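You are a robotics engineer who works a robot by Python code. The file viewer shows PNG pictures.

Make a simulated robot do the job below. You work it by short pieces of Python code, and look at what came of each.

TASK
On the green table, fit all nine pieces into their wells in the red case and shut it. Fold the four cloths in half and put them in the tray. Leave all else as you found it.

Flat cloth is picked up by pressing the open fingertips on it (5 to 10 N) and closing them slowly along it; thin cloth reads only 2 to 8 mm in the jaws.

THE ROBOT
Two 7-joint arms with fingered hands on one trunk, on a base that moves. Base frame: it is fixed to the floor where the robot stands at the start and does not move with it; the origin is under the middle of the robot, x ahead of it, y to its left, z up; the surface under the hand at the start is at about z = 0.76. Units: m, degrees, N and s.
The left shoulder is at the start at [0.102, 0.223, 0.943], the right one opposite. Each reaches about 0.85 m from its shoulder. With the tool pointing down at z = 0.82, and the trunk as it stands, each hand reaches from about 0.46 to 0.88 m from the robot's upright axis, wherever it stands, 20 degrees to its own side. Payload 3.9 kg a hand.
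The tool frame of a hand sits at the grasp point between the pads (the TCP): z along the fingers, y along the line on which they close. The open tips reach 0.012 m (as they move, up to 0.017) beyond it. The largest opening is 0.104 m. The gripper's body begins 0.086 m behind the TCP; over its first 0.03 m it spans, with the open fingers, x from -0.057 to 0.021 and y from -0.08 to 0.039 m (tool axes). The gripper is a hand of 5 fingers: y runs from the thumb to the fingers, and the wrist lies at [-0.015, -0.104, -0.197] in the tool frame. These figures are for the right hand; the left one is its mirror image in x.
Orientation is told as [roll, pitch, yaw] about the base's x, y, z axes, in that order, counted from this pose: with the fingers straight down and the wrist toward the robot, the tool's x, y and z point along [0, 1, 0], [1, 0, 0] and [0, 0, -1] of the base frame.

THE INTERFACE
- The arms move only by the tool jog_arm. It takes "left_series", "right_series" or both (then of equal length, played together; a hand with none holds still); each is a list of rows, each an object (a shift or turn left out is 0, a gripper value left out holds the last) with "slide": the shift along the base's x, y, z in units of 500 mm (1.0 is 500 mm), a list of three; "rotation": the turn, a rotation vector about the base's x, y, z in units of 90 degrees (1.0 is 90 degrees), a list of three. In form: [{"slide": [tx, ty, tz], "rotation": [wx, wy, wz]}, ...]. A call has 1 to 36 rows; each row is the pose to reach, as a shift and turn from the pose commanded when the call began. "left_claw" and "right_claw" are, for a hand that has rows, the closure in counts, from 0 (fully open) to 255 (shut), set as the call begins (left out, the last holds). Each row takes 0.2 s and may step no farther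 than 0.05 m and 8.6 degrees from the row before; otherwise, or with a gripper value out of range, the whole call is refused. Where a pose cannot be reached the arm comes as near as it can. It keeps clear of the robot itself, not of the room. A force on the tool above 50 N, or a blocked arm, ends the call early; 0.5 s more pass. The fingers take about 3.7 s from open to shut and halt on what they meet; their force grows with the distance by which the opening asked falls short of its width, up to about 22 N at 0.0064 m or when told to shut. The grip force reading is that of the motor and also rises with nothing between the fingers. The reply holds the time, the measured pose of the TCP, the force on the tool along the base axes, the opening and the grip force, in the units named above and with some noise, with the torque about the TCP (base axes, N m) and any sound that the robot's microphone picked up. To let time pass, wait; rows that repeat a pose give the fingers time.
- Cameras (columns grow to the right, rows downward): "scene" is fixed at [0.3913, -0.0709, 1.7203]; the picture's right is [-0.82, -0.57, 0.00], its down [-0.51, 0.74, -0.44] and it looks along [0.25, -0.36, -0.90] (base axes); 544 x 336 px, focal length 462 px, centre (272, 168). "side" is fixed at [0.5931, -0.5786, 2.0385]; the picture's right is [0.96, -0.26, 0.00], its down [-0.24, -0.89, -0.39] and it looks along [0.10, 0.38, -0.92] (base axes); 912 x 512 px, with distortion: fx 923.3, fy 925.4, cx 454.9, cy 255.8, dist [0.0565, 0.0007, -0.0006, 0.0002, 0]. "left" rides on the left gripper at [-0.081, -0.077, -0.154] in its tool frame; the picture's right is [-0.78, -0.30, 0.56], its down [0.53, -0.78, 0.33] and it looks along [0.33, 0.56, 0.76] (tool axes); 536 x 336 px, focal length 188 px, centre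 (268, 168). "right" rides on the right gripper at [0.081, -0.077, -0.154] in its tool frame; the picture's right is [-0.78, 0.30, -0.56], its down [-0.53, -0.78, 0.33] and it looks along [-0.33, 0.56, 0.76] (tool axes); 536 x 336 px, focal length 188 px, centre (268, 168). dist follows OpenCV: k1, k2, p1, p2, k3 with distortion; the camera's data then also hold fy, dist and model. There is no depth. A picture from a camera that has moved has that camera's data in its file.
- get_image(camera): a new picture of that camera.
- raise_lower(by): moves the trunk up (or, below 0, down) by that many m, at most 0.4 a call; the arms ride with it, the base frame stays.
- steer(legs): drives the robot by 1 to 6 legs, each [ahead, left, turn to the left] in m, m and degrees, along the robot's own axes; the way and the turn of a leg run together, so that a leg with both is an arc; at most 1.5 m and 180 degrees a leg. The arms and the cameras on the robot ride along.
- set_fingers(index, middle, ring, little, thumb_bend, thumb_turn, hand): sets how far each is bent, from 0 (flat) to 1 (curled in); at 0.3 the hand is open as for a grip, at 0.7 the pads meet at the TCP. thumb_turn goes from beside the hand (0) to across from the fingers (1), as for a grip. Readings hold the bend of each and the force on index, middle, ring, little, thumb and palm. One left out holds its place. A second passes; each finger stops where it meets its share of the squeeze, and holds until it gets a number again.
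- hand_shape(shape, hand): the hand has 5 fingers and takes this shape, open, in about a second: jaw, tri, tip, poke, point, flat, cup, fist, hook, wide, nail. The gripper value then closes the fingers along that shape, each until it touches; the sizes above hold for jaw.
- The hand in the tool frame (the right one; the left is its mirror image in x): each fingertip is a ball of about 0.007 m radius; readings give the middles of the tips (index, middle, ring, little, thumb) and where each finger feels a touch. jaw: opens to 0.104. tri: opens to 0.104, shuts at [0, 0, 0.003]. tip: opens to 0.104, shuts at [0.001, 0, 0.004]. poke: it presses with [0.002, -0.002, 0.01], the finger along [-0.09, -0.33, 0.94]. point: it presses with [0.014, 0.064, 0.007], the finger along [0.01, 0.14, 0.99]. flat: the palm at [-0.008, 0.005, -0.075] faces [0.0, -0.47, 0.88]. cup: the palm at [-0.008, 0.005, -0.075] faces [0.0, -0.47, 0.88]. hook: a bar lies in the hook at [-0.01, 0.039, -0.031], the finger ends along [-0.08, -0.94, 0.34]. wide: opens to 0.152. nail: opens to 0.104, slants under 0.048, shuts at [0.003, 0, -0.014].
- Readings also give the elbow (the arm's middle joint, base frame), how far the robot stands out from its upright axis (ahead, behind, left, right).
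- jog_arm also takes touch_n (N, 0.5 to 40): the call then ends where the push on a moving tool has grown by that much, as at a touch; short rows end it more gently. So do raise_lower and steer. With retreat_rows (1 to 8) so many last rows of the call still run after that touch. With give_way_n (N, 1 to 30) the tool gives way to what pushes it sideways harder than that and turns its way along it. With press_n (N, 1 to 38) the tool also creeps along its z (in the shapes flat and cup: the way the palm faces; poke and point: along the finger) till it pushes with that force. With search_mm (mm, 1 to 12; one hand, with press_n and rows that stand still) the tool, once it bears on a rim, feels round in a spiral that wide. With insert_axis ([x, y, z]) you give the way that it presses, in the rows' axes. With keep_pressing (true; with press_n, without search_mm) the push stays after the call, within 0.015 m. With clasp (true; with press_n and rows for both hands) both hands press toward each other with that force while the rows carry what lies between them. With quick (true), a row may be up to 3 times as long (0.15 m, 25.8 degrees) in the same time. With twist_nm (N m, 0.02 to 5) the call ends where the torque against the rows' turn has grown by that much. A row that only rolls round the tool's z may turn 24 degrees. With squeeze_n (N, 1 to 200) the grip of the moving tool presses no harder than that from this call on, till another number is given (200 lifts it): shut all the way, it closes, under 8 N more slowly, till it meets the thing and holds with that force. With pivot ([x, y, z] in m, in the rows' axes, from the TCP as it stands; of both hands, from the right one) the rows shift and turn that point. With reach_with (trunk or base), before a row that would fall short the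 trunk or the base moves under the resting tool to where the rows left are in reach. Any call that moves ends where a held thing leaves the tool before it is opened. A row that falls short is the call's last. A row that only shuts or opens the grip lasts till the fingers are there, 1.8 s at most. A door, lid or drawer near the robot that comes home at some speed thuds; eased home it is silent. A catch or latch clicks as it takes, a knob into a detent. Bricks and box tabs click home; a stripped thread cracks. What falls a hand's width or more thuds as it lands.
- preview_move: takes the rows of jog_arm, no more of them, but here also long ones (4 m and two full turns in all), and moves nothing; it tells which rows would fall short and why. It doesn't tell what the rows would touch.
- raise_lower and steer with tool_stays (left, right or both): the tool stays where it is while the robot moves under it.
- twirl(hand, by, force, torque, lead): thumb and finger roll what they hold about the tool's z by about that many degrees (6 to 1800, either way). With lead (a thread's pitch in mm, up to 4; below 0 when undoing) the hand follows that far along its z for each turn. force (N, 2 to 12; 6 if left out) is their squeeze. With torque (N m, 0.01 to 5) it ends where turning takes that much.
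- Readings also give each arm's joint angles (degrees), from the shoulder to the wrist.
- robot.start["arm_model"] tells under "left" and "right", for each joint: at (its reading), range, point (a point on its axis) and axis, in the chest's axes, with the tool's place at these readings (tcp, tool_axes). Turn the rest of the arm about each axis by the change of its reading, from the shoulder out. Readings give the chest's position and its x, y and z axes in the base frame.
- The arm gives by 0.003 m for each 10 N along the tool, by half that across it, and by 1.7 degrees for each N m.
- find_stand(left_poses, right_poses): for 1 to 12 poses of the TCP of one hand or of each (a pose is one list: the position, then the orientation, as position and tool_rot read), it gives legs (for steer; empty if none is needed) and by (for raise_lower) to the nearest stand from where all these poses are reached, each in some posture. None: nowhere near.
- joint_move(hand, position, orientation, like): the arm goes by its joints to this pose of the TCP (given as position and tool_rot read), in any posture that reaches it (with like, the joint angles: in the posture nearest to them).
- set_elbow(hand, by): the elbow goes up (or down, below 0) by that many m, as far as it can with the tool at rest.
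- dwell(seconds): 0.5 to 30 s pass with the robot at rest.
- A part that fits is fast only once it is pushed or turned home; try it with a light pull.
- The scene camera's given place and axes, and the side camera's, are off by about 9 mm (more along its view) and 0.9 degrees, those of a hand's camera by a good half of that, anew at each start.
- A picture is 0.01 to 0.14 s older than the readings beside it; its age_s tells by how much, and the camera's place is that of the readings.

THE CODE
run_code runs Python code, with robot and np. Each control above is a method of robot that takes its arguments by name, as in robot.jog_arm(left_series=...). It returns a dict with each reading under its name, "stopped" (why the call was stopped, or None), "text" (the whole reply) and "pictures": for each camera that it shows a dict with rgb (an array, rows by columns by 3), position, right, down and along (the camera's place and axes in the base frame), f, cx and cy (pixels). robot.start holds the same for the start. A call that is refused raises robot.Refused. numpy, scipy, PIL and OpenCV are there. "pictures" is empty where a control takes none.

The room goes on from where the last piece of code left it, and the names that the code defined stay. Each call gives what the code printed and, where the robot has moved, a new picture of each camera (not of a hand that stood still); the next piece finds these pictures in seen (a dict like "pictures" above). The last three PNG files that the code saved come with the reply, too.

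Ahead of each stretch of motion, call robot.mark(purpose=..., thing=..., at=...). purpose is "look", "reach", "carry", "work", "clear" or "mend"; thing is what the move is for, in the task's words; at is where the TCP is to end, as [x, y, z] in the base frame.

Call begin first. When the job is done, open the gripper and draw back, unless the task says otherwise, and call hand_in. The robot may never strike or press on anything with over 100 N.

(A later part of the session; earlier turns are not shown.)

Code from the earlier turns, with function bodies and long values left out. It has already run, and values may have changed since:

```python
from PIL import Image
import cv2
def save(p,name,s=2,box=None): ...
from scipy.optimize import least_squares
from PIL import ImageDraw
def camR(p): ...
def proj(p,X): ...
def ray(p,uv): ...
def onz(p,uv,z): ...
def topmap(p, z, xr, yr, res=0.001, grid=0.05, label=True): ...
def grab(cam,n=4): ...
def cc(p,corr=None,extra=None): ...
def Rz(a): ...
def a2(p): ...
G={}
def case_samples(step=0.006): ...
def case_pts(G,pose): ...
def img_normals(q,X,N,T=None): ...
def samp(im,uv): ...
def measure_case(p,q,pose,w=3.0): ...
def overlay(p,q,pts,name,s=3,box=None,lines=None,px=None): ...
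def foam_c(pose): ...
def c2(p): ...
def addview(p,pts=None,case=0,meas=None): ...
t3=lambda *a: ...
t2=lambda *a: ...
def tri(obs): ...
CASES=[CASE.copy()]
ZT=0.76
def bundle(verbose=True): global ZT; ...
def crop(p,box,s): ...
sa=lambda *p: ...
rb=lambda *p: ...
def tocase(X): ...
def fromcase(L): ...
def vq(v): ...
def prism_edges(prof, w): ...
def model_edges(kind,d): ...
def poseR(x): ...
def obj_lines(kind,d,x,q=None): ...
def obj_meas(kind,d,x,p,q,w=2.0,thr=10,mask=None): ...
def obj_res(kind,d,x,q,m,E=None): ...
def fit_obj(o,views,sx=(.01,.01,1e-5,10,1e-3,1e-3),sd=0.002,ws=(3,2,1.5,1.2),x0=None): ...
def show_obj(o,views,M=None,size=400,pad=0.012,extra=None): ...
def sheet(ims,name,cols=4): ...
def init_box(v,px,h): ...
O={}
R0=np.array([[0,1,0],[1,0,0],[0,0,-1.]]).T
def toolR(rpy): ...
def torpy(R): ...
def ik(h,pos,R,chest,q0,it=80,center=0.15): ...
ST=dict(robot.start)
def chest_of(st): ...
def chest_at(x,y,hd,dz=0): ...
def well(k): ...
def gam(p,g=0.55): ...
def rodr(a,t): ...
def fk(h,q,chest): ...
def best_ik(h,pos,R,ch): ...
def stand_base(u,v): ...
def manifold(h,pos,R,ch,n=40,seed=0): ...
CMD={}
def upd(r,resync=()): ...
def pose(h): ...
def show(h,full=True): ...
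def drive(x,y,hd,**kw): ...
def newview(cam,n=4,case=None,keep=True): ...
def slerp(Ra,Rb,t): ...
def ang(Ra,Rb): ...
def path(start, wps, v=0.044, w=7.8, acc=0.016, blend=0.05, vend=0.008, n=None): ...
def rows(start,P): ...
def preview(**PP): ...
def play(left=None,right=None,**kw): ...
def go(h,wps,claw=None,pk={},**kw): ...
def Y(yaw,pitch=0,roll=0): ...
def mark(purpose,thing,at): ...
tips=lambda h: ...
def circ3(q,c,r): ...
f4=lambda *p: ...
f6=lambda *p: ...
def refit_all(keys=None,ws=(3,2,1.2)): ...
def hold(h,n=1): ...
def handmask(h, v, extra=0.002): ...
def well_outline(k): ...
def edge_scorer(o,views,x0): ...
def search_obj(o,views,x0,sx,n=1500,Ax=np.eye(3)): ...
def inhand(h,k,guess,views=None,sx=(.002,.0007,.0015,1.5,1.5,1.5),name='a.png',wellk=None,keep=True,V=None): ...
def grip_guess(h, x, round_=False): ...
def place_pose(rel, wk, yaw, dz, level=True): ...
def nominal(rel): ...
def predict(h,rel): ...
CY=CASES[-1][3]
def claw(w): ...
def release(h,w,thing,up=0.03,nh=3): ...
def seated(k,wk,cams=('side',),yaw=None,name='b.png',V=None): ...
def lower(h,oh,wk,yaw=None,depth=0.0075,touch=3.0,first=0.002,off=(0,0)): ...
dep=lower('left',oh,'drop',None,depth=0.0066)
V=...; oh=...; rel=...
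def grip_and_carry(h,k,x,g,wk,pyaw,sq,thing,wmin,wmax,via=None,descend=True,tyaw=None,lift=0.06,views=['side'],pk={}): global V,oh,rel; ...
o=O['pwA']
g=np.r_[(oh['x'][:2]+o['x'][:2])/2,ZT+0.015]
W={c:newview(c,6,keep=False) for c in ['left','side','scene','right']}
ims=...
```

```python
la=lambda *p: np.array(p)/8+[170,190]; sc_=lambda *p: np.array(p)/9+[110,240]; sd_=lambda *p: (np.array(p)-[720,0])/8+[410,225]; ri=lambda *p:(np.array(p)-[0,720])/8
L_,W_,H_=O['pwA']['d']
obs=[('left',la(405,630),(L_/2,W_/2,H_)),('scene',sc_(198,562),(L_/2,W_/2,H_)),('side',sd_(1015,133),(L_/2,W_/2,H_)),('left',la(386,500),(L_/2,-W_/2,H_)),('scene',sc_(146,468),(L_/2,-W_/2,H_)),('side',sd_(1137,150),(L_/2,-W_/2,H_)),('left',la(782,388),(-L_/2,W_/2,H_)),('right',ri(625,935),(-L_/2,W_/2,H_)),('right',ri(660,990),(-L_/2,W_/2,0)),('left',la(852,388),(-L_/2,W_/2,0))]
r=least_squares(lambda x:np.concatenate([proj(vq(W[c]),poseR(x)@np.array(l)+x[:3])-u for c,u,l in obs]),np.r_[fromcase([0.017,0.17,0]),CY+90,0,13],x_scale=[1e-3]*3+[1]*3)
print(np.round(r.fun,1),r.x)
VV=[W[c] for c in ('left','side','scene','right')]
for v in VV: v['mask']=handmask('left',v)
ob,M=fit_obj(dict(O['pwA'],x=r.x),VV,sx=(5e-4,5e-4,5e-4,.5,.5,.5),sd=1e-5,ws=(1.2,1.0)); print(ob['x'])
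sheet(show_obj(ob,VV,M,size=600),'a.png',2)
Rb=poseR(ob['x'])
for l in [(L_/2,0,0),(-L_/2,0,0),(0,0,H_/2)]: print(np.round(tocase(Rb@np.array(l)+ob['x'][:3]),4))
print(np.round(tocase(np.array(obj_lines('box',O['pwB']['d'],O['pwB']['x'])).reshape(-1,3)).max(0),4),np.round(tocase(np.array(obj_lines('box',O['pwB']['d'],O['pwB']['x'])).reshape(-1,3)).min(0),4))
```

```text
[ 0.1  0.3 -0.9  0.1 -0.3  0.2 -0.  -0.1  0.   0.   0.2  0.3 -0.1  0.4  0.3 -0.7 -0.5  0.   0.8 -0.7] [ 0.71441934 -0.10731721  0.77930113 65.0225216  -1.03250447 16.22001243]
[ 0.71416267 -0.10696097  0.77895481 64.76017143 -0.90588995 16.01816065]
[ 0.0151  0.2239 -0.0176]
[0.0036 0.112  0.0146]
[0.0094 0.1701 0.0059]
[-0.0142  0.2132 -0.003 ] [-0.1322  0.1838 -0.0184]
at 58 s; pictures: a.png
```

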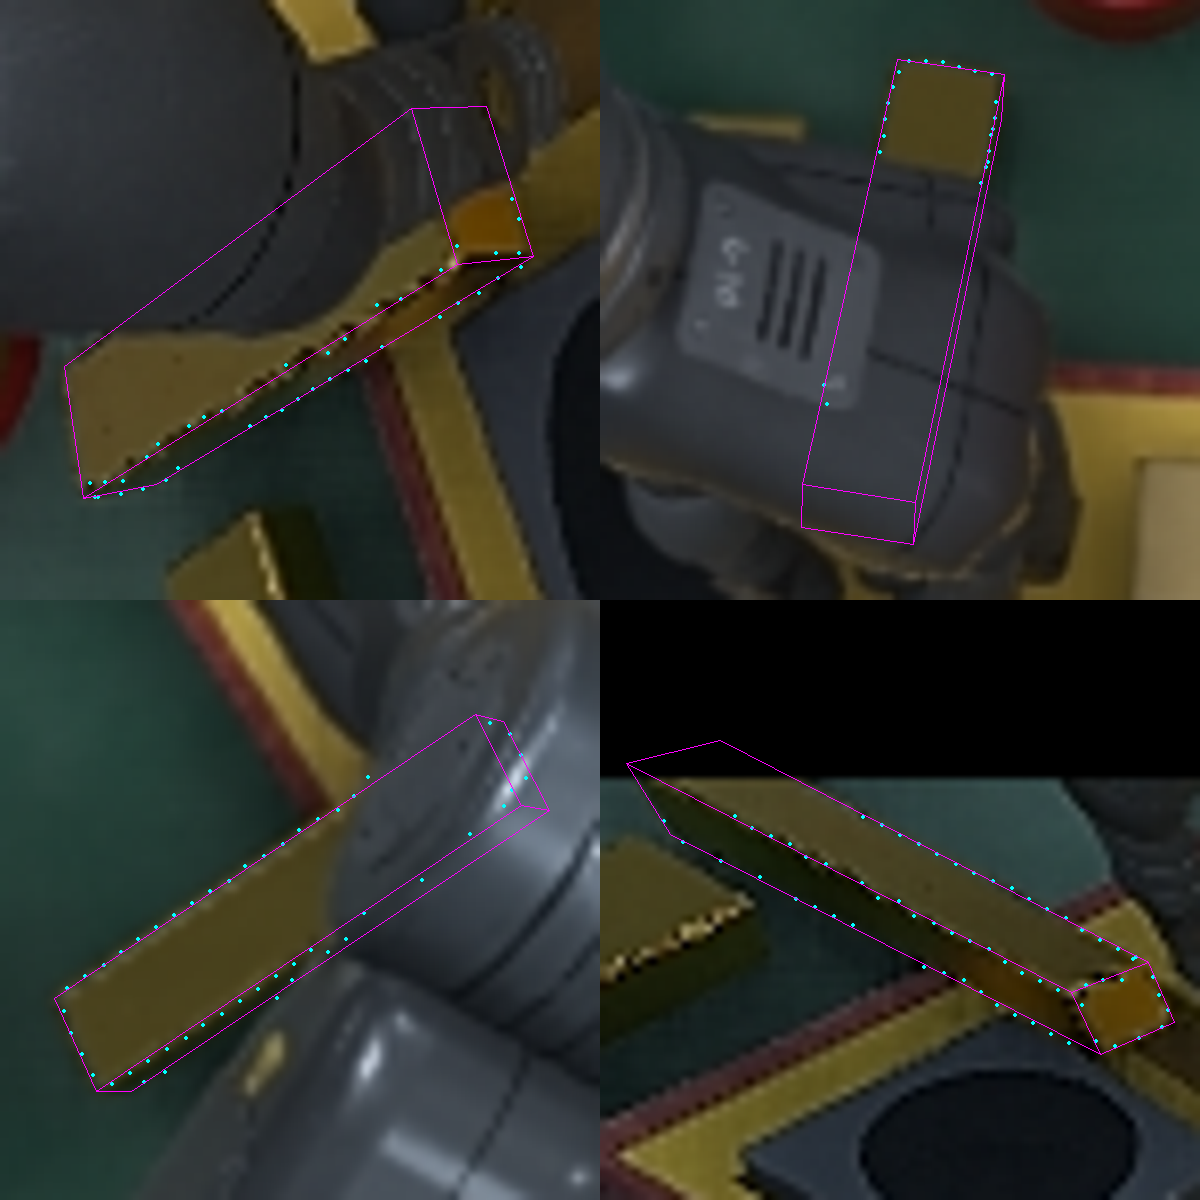

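```python
nb=Rb[:,2]; Rg=Rb@Rz(-90)@R0
g=ob['x'][:3]+nb*0.0118+Rb[:,0]*0.0003
print(g,torpy(Rg))
p0,Rp=CMD['left']
wps=[(g+nb*0.045,Rg,0.02),(g+nb*0.03,Rg)]
P=path(CMD['left'],wps,v=0.02,w=3.5); print(len(P)); r=preview(left=P)
mark('mend','brass bar piece',g)
play(left=P,left_claw=claw(0.042)); show('left')
VV=[newview(c,4,keep=False) for c in ('left','side','scene')]
for v in VV: v['mask']=handmask('left',v)
oh,rel,V=inhand('left','pwA',ob['x'],V=VV,sx=(.001,.001,.001,.5,.5,.5))
```

```text
[ 0.71550514 -0.1036757   0.79021246] [-16.02006024  -0.87071535 -24.98983622]
7
every row is in reach
left fingertips at the last pose, as now bent (base frame): [[0.723, -0.108, 0.818], [0.728, -0.092, 0.813], [0.728, -0.056, 0.866], [0.732, -0.044, 0.869], [0.711, -0.093, 0.816]]
TEXT: ["left joints allow a turn about the tool's z of: [130.0, -140.0]"]
left t=59.6 stop=None pos=[0.7187, -0.0961, 0.8192] rot=[-16.1, -0.7, -24.8] F=[-0.1, 0.2, -0.2] T=[-0.03, -0.02, -0.01] w=0.0392 gf=0.0
   q=[104.9, 51.7, -74.4, 100.9, 71.0, -66.7, 54.5] ff=[0.0, 0.0, 0.1, 0.1, 0.0, 0.1]
   tips=[[-0.0096, 0.0274, 0.0054], [0.0083, 0.0283, 0.0041], [0.025, -0.0073, -0.0551], [0.035, -0.0094, -0.0624], [0.0, -0.0298, 0.003]]
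left case pts 249 [ 1.2 -0.9 -0.1 -1.4  0.3  1. ]
guess [ 0.7142 -0.107   0.779  64.7602 -0.9059 16.0182] 
x     [ 0.7142 -0.1066  0.7786 64.6952 -0.8083 15.6573] rel [ 0.0003 -0.0001  0.0422] n [65, 79, 37] rms [0.23, 0.21, 0.25]
at 60 s; pictures: scene, left, side, a.png
```

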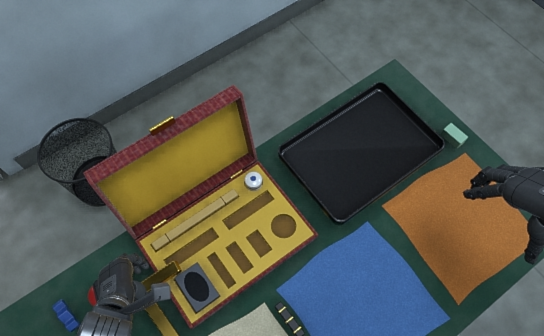

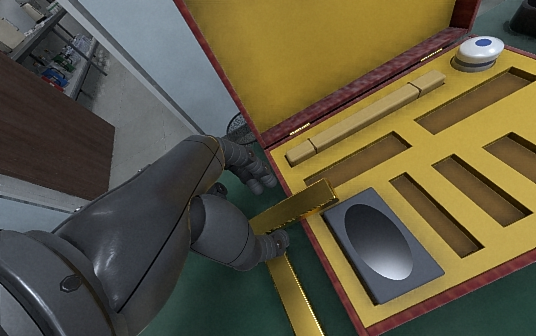

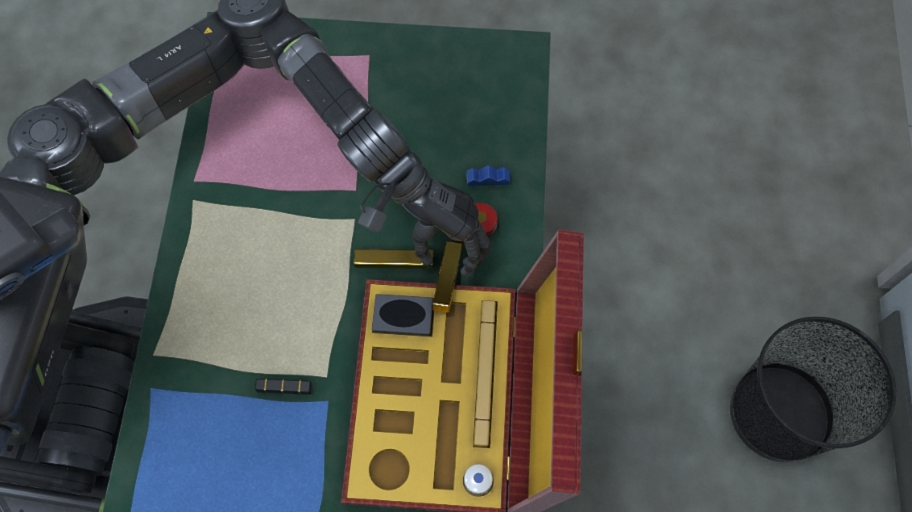

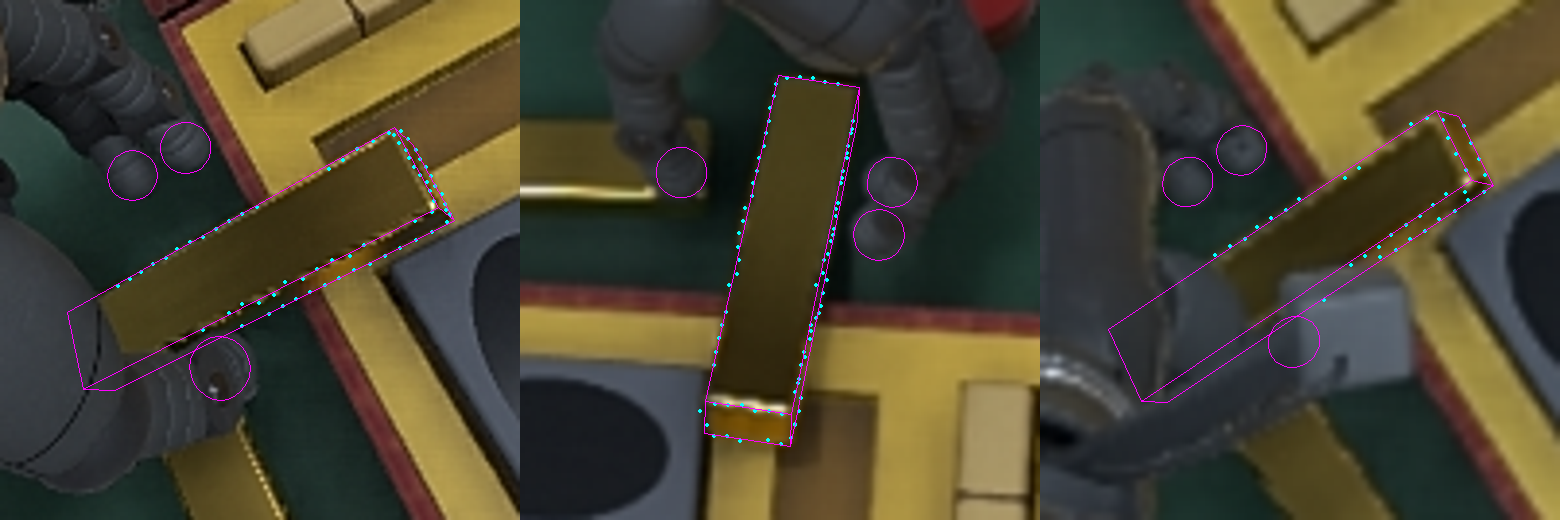

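```python
p0,Rp=CMD['left']
zs=[0.024,0.018,0.013,0.009,0.006,0.004,0.002,0.0]
play(left=[(g+nb*z,Rg) for z in zs],touch_n=3); show('left')
play(left=hold('left',1),left_claw=255,squeeze_n=200); show('left')
oh,rel,V=inhand('left','pwA',grip_guess('left',oh['x']),['side'],sx=(.001,.001,.001,1,1,1),name='b.png'); rel0=rel
p0,Rp=CMD['left']
play(left=[(p0+[0,0,z],Rp) for z in (0.002,0.005,0.008)]); show('left')
oh,rel,V=inhand('left','pwA',predict('left',rel),['side'],sx=(.001,.001,.0015,1,2,2))
```

```text
TEXT: ["left joints allow a turn about the tool's z of: [130.0, -150.0]"]
left t=61.8 stop=None pos=[0.7151, -0.1037, 0.7906] rot=[-16.0, -0.7, -24.8] F=[0.0, 0.1, -0.1] T=[-0.03, -0.01, 0.0] w=0.0392 gf=0.0
   q=[101.8, 51.1, -75.4, 101.8, 67.3, -64.3, 56.7] ff=[0.0, 0.0, 0.0, 0.1, 0.1, 0.0]
   tips=[[-0.0096, 0.0274, 0.0054], [0.0083, 0.0283, 0.0041], [0.025, -0.0073, -0.0551], [0.035, -0.0094, -0.0624], [0.0, -0.0298, 0.003]]
TEXT: ["left joints allow a turn about the tool's z of: [130.0, -150.0]"]
left t=63.3 stop=None pos=[0.7155, -0.1036, 0.7905] rot=[-16.1, -0.8, -24.7] F=[1.6, -0.3, -0.3] T=[-0.06, -0.04, 0.04] w=0.0170 gf=21.9
   q=[101.7, 51.1, -75.4, 101.8, 67.3, -64.3, 56.7] ff=[12.5, 9.6, 0.0, 0.1, 20.6, 0.1]
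   tips=[[-0.0092, 0.0161, 0.0044], [0.0093, 0.0173, 0.0031], [0.0251, -0.0073, -0.0603], [0.0354, -0.0087, -0.0663], [-0.0004, -0.0179, 0.0037]]
left case pts 234 [ 1.1 -0.8 -0.1 -1.   0.4  1.2]
guess [ 0.7137 -0.1064  0.7786 65.3    -0.8083 15.6573] 
x     [ 0.713  -0.1056  0.7785 63.8628 -1.2866 15.4734] rel [ 0.0006 -0.0016  0.0123] n [47, 48] rms [0.25, 0.15]
TEXT: ["left joints allow a turn about the tool's z of: [130.0, -150.0]"]
left t=64.4 stop=None pos=[0.7156, -0.104, 0.7967] rot=[-16.0, -0.6, -24.8] F=[-0.2, 0.4, -4.8] T=[-0.08, -0.04, -0.01] w=0.0155 gf=22.2
   q=[102.4, 50.9, -75.0, 101.6, 68.0, -65.2, 56.4] ff=[11.1, 10.0, 0.0, 0.1, 21.4, 0.0]
   tips=[[-0.0095, 0.0148, 0.0055], [0.0079, 0.0171, 0.0039], [0.0247, -0.0053, -0.0656], [0.0369, -0.0064, -0.0706], [0.0011, -0.0188, 0.0036]]
left case pts 239 [ 1.3 -0.8 -0.  -1.3  0.4  0.7]
guess [ 0.7131 -0.1059  0.7847 63.8198 -1.0766 15.3784] 
x     [ 0.7129 -0.1056  0.7844 61.6603 -0.8561 15.1478] rel [ 0.0009 -0.0019  0.0125] n [49, 46] rms [0.21, 0.2]
at 64 s; pictures: scene, left, side, b.png, a.png
```

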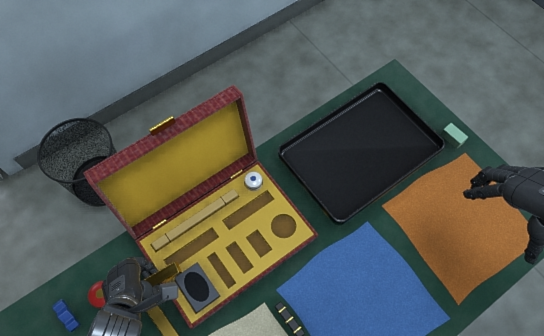

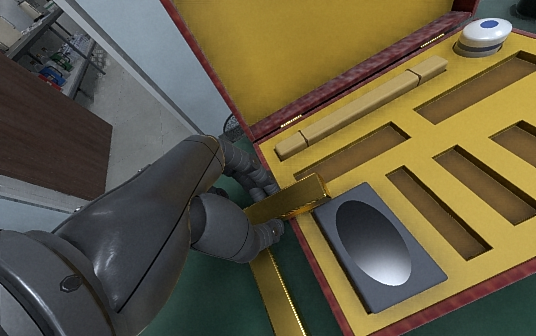

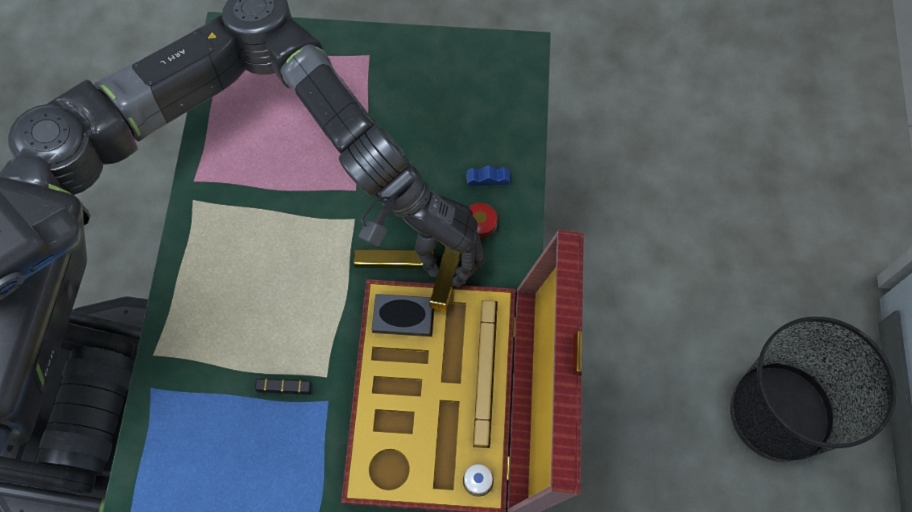

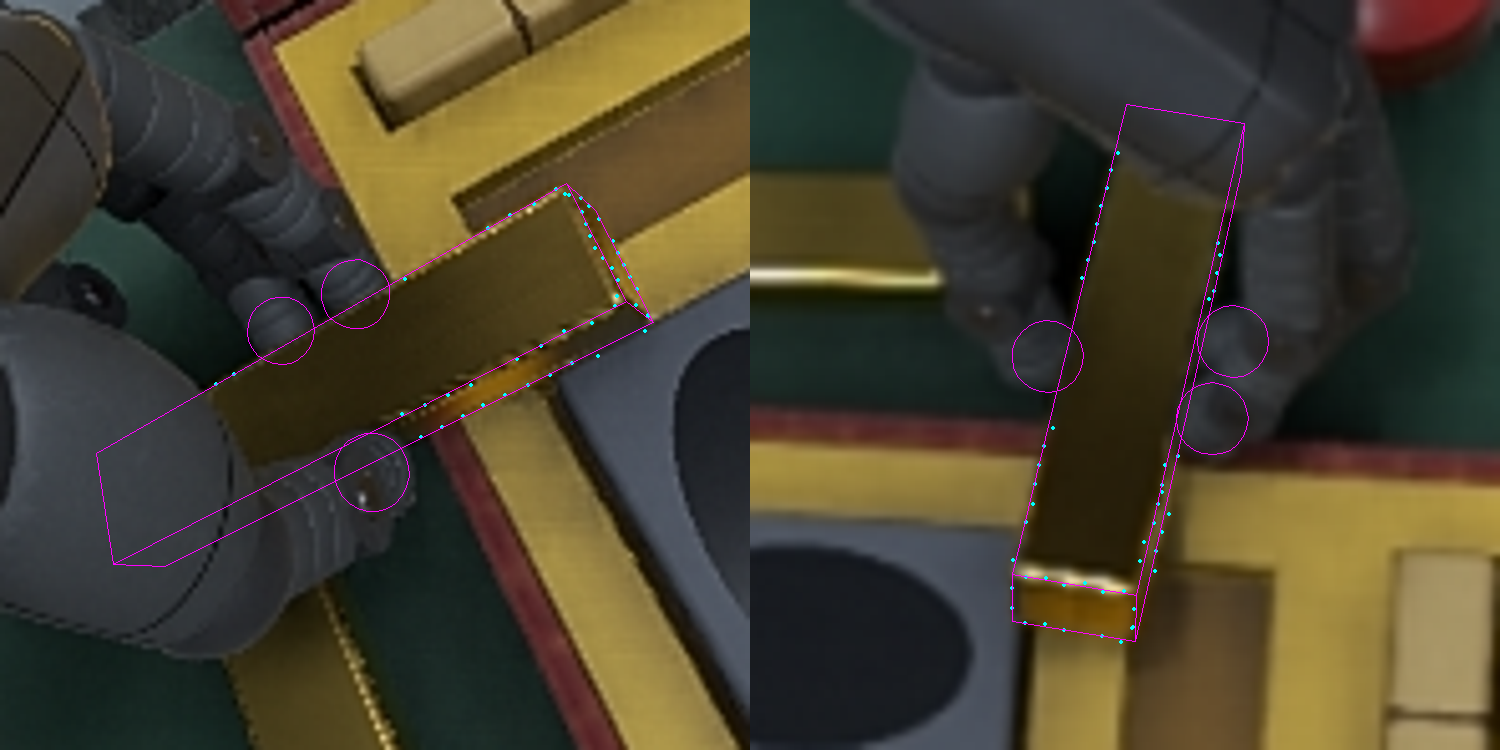

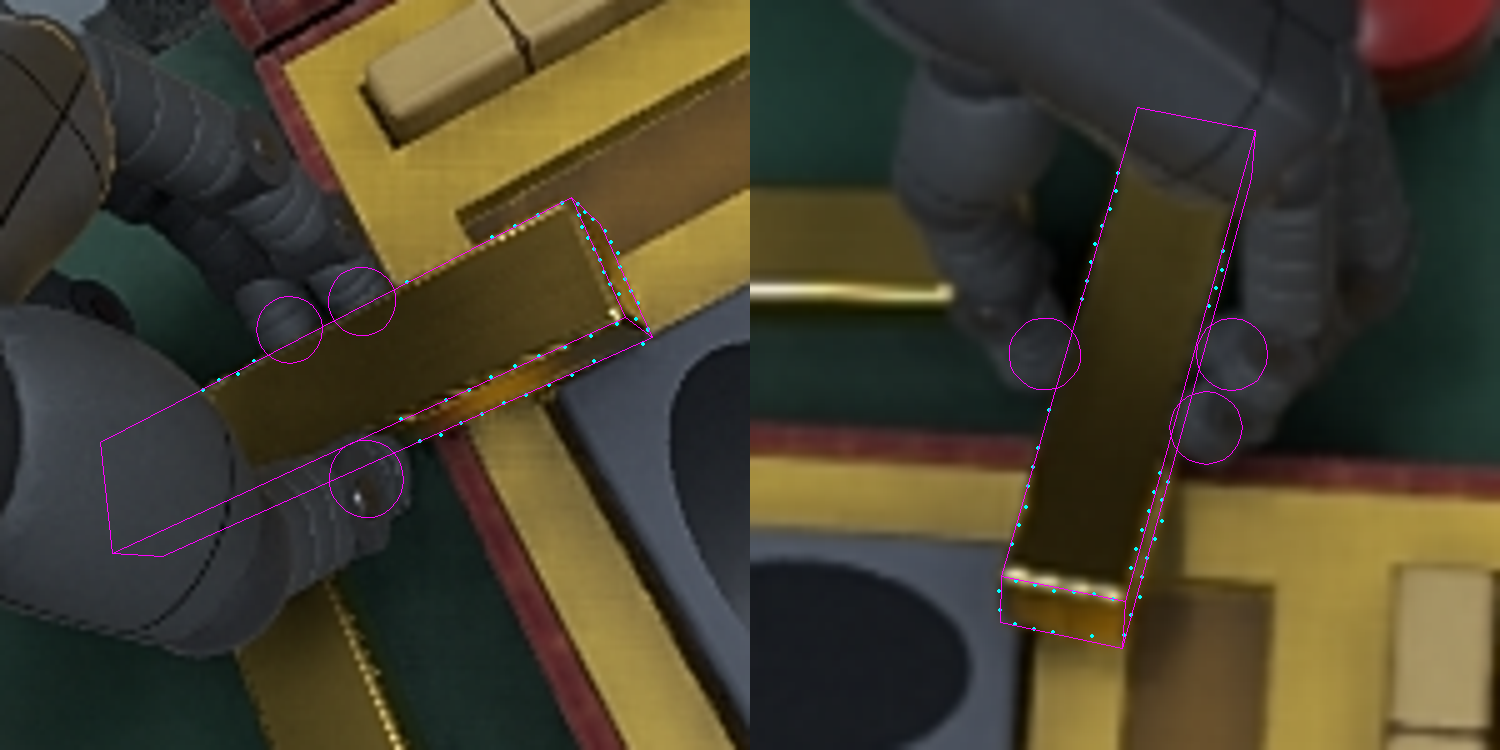

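```python
rel=nominal(rel)
tp,tR=place_pose(rel,'pw1',CY+90,0.006); print(tp,torpy(tR))
w1=fromcase([0.024,0.150,0.014])-tR@rel[0]
mark('carry','brass bar piece',tp-[0,0,0.008])
go('left',[(w1,tR,0.015),(tp,tR)],pk=dict(v=0.018,w=3.5,acc=0.006)); show('left')
oh,rel,V=inhand('left','pwA',predict('left',rel),['side'],wellk='pw1',sx=(.001,.001,.0015,1.5,2,2))
```

```text
[ 0.69888855 -0.20320632  0.79895993] [  0.           0.         -16.11590276]
TEXT: ["left joints allow a turn about the tool's z of: [130.0, -100.0]"]
left t=67.8 stop=None pos=[0.6991, -0.2021, 0.7988] rot=[-0.1, 0.2, -16.1] F=[0.0, 0.3, -4.2] T=[-0.04, -0.02, -0.02] w=0.0155 gf=22.3
   q=[110.4, 25.6, -83.3, 90.0, 56.7, -85.2, 71.0] ff=[12.4, 9.1, 0.0, 0.0, 21.4, 0.0]
   tips=[[-0.0091, 0.0157, 0.0053], [0.008, 0.0162, 0.004], [0.0257, -0.0036, -0.0658], [0.0367, -0.0066, -0.0708], [-0.001, -0.0179, 0.0034]]
left case pts 166 [ 0.3  0.  -0.1 -0.7 -0.4  0.3]
guess [ 0.6975 -0.2007  0.7863 70.6455  0.194   0.1112] 
x     [ 0.698  -0.2009  0.7848 72.2599  0.0215 -0.054 ] rel [ 0.0008 -0.0013  0.014 ] n [50, 24] rms [0.31, 0.13]
at 68 s; pictures: scene, left, side, a.png
```

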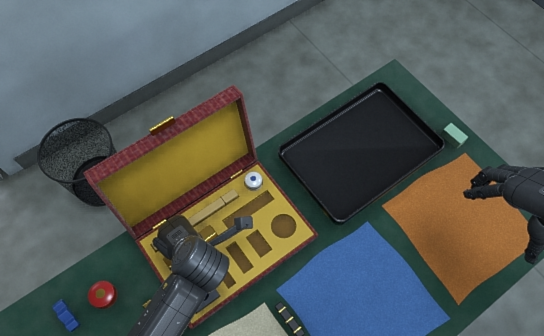

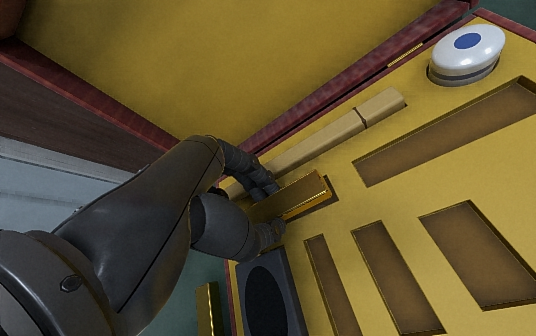

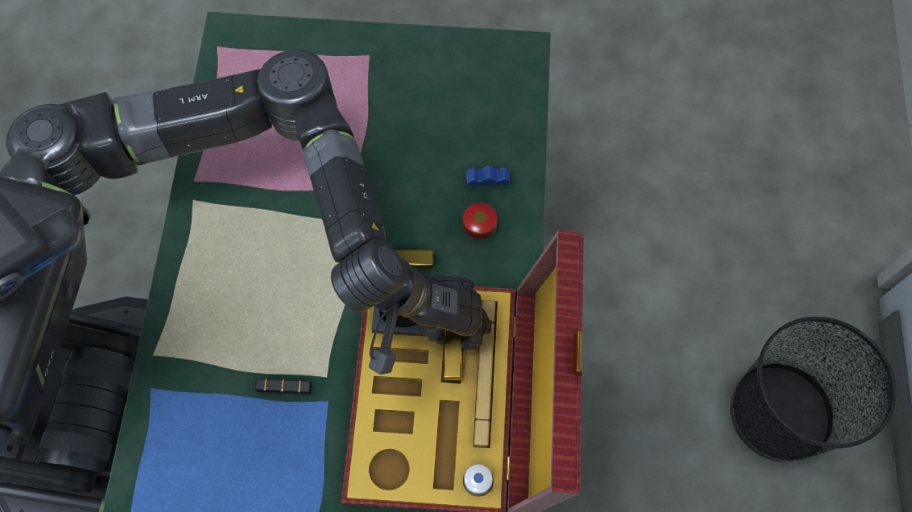

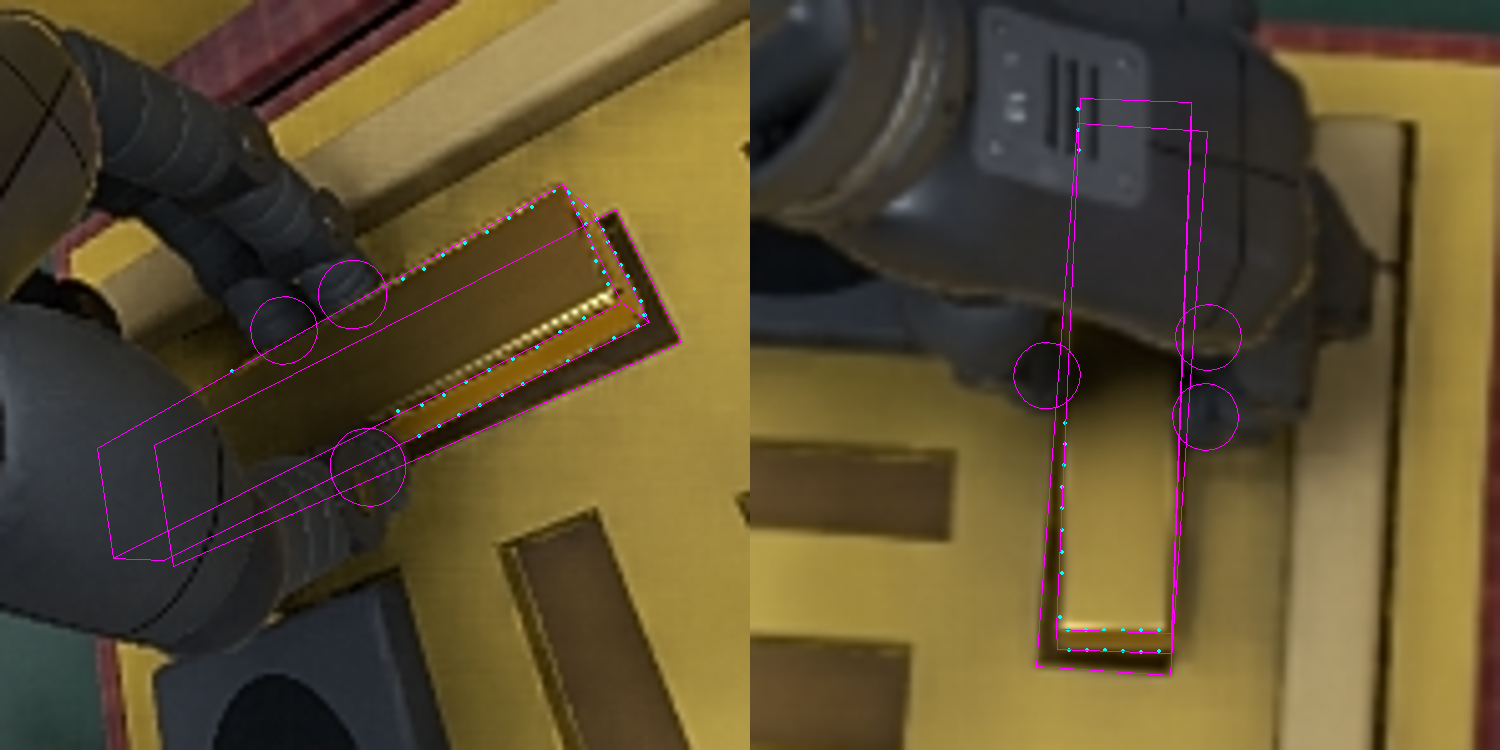

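```python
dep=lower('left',oh,'pw1',CY+90,depth=0.003,first=0.002)
oh,rel,V=inhand('left','pwA',predict('left',rel),['side'],wellk='pw1',sx=(.001,.001,.0012,1.0,1.5,1.5))
print(np.round((oh['x'][:3]-well('pw1'))@Rz(CY)*1e3,1),oh['x'][3]-90-CY)
```

```text
offset mm [0.3 1.  4.4] dyaw -1.63
TEXT: ["left joints allow a turn about the tool's z of: [120.0, -100.0]"]
left t=69.0 stop=None pos=[0.698, -0.2031, 0.7916] rot=[0.0, 0.3, -17.9] F=[0.2, 0.2, -4.1] T=[-0.04, 0.01, -0.01] w=0.0163 gf=22.4
   q=[109.6, 25.9, -83.4, 90.4, 56.4, -83.8, 69.6] ff=[12.2, 9.2, 0.0, 0.1, 21.2, 0.0]
   tips=[[-0.009, 0.0153, 0.0053], [0.008, 0.0162, 0.004], [0.0257, -0.0036, -0.0658], [0.0367, -0.0066, -0.0708], [-0.001, -0.0179, 0.0034]]
piece bottom rel foam mm -2.8
left case pts 165 [ 0.4  0.2 -0.1 -0.4  0.   0.2]
guess [ 0.6969 -0.2019  0.7776 70.4593  0.1243 -0.1511] 
x     [ 0.6971 -0.203   0.777  70.5629  0.4208 -1.8975] rel [-0.0002 -0.0008  0.0146] n [50, 24] rms [0.31, 0.25]
[ 0.2 -1.2 -3.5] -0.06630898959663867
at 69 s; pictures: scene, left, side, a.png
```

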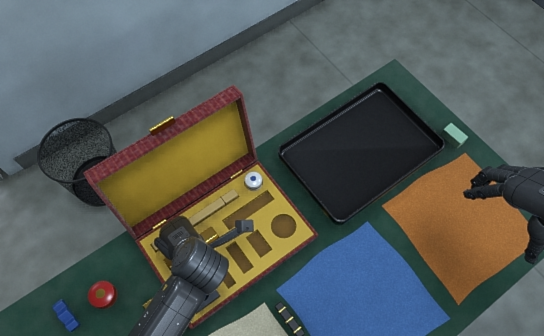

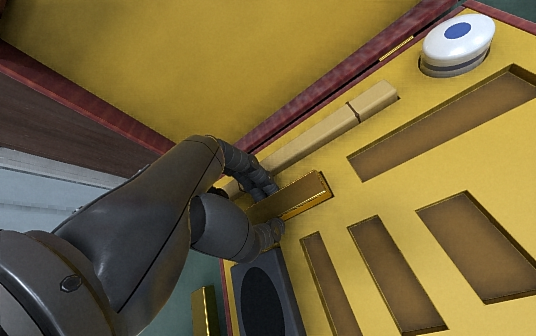

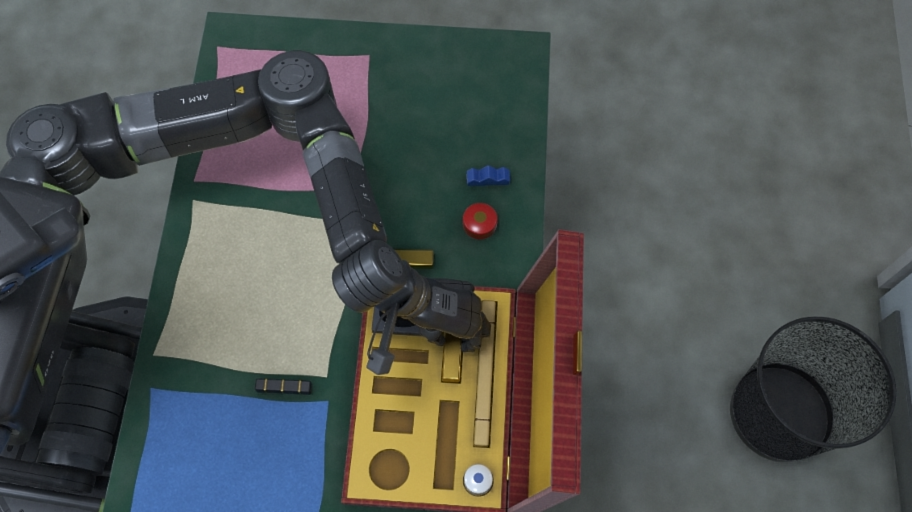

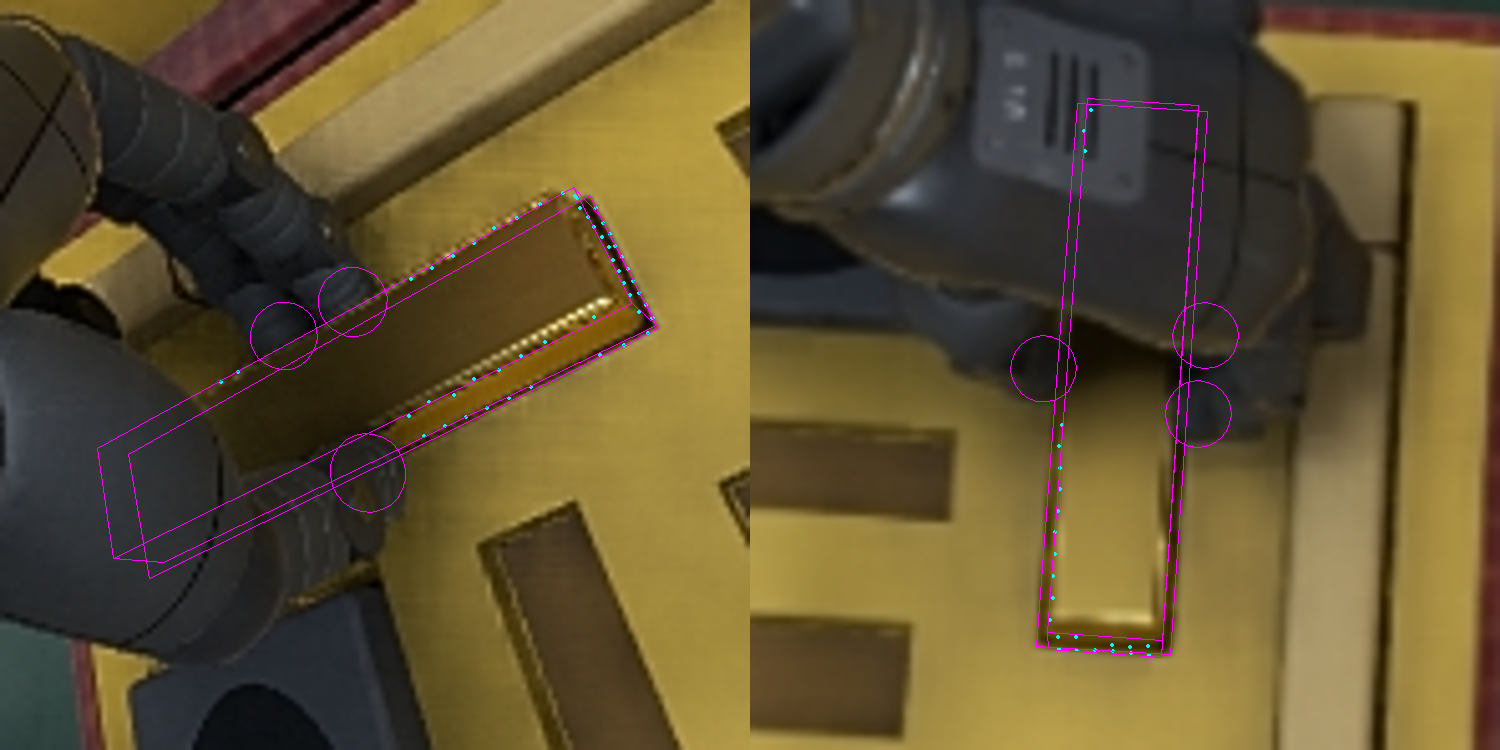

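```python
p0,Rp=CMD['left']
play(left=[(p0-[0,0,z],Rp) for z in (0.001,0.002,0.003,0.004)],touch_n=2.5); show('left')
```

```text
TEXT: ["left joints allow a turn about the tool's z of: [120.0, -100.0]", "stopped in row 4 (left hand): the force on the tool changed by as much as was asked; the commanded pose now lies on the row's line, as far along as the tool got"]
left t=70.5 stop=stopped in row 4 (left hand): the force on the tool changed by as much as was asked; the commanded pose now lies on the row's line, as far along as the tool got pos=[0.6984, -0.2032, 0.7904] rot=[0.0, 0.2, -17.9] F=[0.6, 0.2, -2.8] T=[-0.09, 0.0, -0.03] w=0.0163 gf=21.9
   q=[109.4, 26.0, -83.4, 90.3, 56.2, -83.7, 69.7] ff=[14.0, 9.1, 0.1, 0.1, 21.6, 0.0]
   tips=[[-0.0084, 0.0157, 0.0039], [0.008, 0.0162, 0.004], [0.0257, -0.0036, -0.0658], [0.0367, -0.0066, -0.0708], [-0.001, -0.0179, 0.0034]]
at 70 s; pictures: scene, side
```

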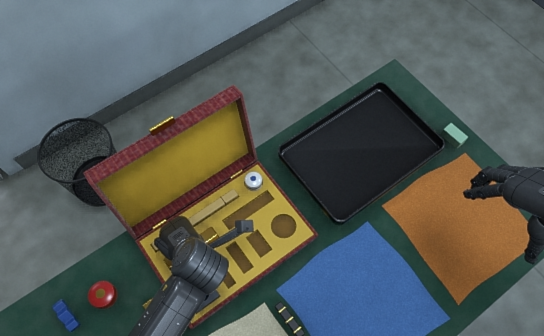

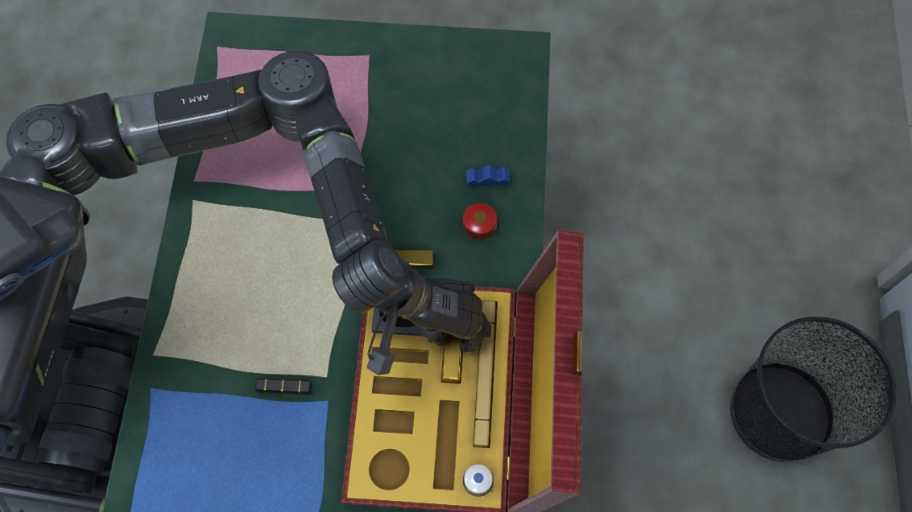

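```python
release('left',0.031,'brass bar piece',up=0.032,nh=4)
o=O['pwB']; g=np.r_[o['x'][:2],ZT+0.0115]; Rg=Y(o['x'][3]-90)
p0,Rp=CMD['left']
wps=[(g+[0.0,0,0.06],Rg,0.02),(g+[0,0,0.033],Rg)]
r=preview(left=path(CMD['left'],wps))
mark('reach','brass bar piece',g)
if 'every row' in r['text']:
    go('left',wps,claw=claw(0.035)); show('left')
    oh,rel,V=inhand('left','pwB',o['x'],['side'],sx=(.002,.002,.0003,.5,.1,.1))
    seated('pwA','pw1',('side','scene'),CY+90);
    def toolmap(v,h,x,yr=(-0.08,0.08),zr=(-0.09,0.02),res=0.00015):
        p,R=pose(h); ys=np.arange(yr[0],yr[1],res); zs=np.arange(zr[0],zr[1],res); Z,Yy=np.meshgrid(zs,ys,indexing='ij')
        uv=proj(vq(v),np.stack([np.full_like(Z,x),Yy,Z],-1)@R.T+p)-0.5
        im=Image.fromarray(cv2.remap(gam(v['p'],0.6)['rgb'],uv[...,0].astype(np.float32),uv[...,1].astype(np.float32),cv2.INTER_CUBIC)); d=ImageDraw.Draw(im,'RGBA')
        for a in np.arange(-0.09,0.09,0.01):
            u=(a-yr[0])/res; d.line([(u,0),(u,im.height)],fill=(255,255,255,70)); d.text((u+2,2),'%.2f'%a,fill=(255,255,0))
            u=(a-zr[0])/res; d.line([(0,u),(im.width,u)],fill=(255,255,255,70)); d.text((2,u),'%.2f'%a,fill=(255,255,0))
        return im
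    toolmap(V[0],'left',-0.009).save('c.png')
```

```text
TEXT: ["left joints allow a turn about the tool's z of: [120.0, -100.0]"]
every row is in reach
left fingertips at the last pose, as now bent (base frame): [[0.632, -0.07, 0.802], [0.647, -0.075, 0.802], [0.672, -0.051, 0.861], [0.684, -0.054, 0.868], [0.653, -0.028, 0.803]]
TEXT: ["left joints allow a turn about the tool's z of: [130.0, -220.0]"]
left t=76.8 stop=None pos=[0.6457, -0.0503, 0.8071] rot=[0.1, -0.2, -106.2] F=[0.1, 0.4, -0.2] T=[-0.07, 0.02, 0.0] w=0.0352 gf=0.0
   q=[98.9, 52.9, -65.8, 93.8, 110.2, -79.1, -42.7] ff=[0.1, 0.1, 0.0, 0.0, 0.0, 0.0]
   tips=[[-0.0078, 0.0236, 0.0043], [0.0079, 0.0254, 0.0044], [0.025, -0.007, -0.0555], [0.0369, -0.0075, -0.0624], [0.0, -0.0256, 0.0027]]
left case pts 201 [-0.  -1.3 -0.2 -0.7  1.4  1.2]
guess [  0.6464  -0.0507   0.7621 -16.5828   0.       0.    ] 
x     [  0.6466  -0.0505   0.7622 -16.6735  -0.3151  -0.5934] rel [ 0.0008 -0.0002  0.0449] n [50, 42] rms [0.2, 0.12]
pwA rel well mm [-1.1  0.1 -5.8] angles [-0.1 -1.4  0. ]
at 77 s; pictures: scene, left, side, a.png, b.png, c.png
```

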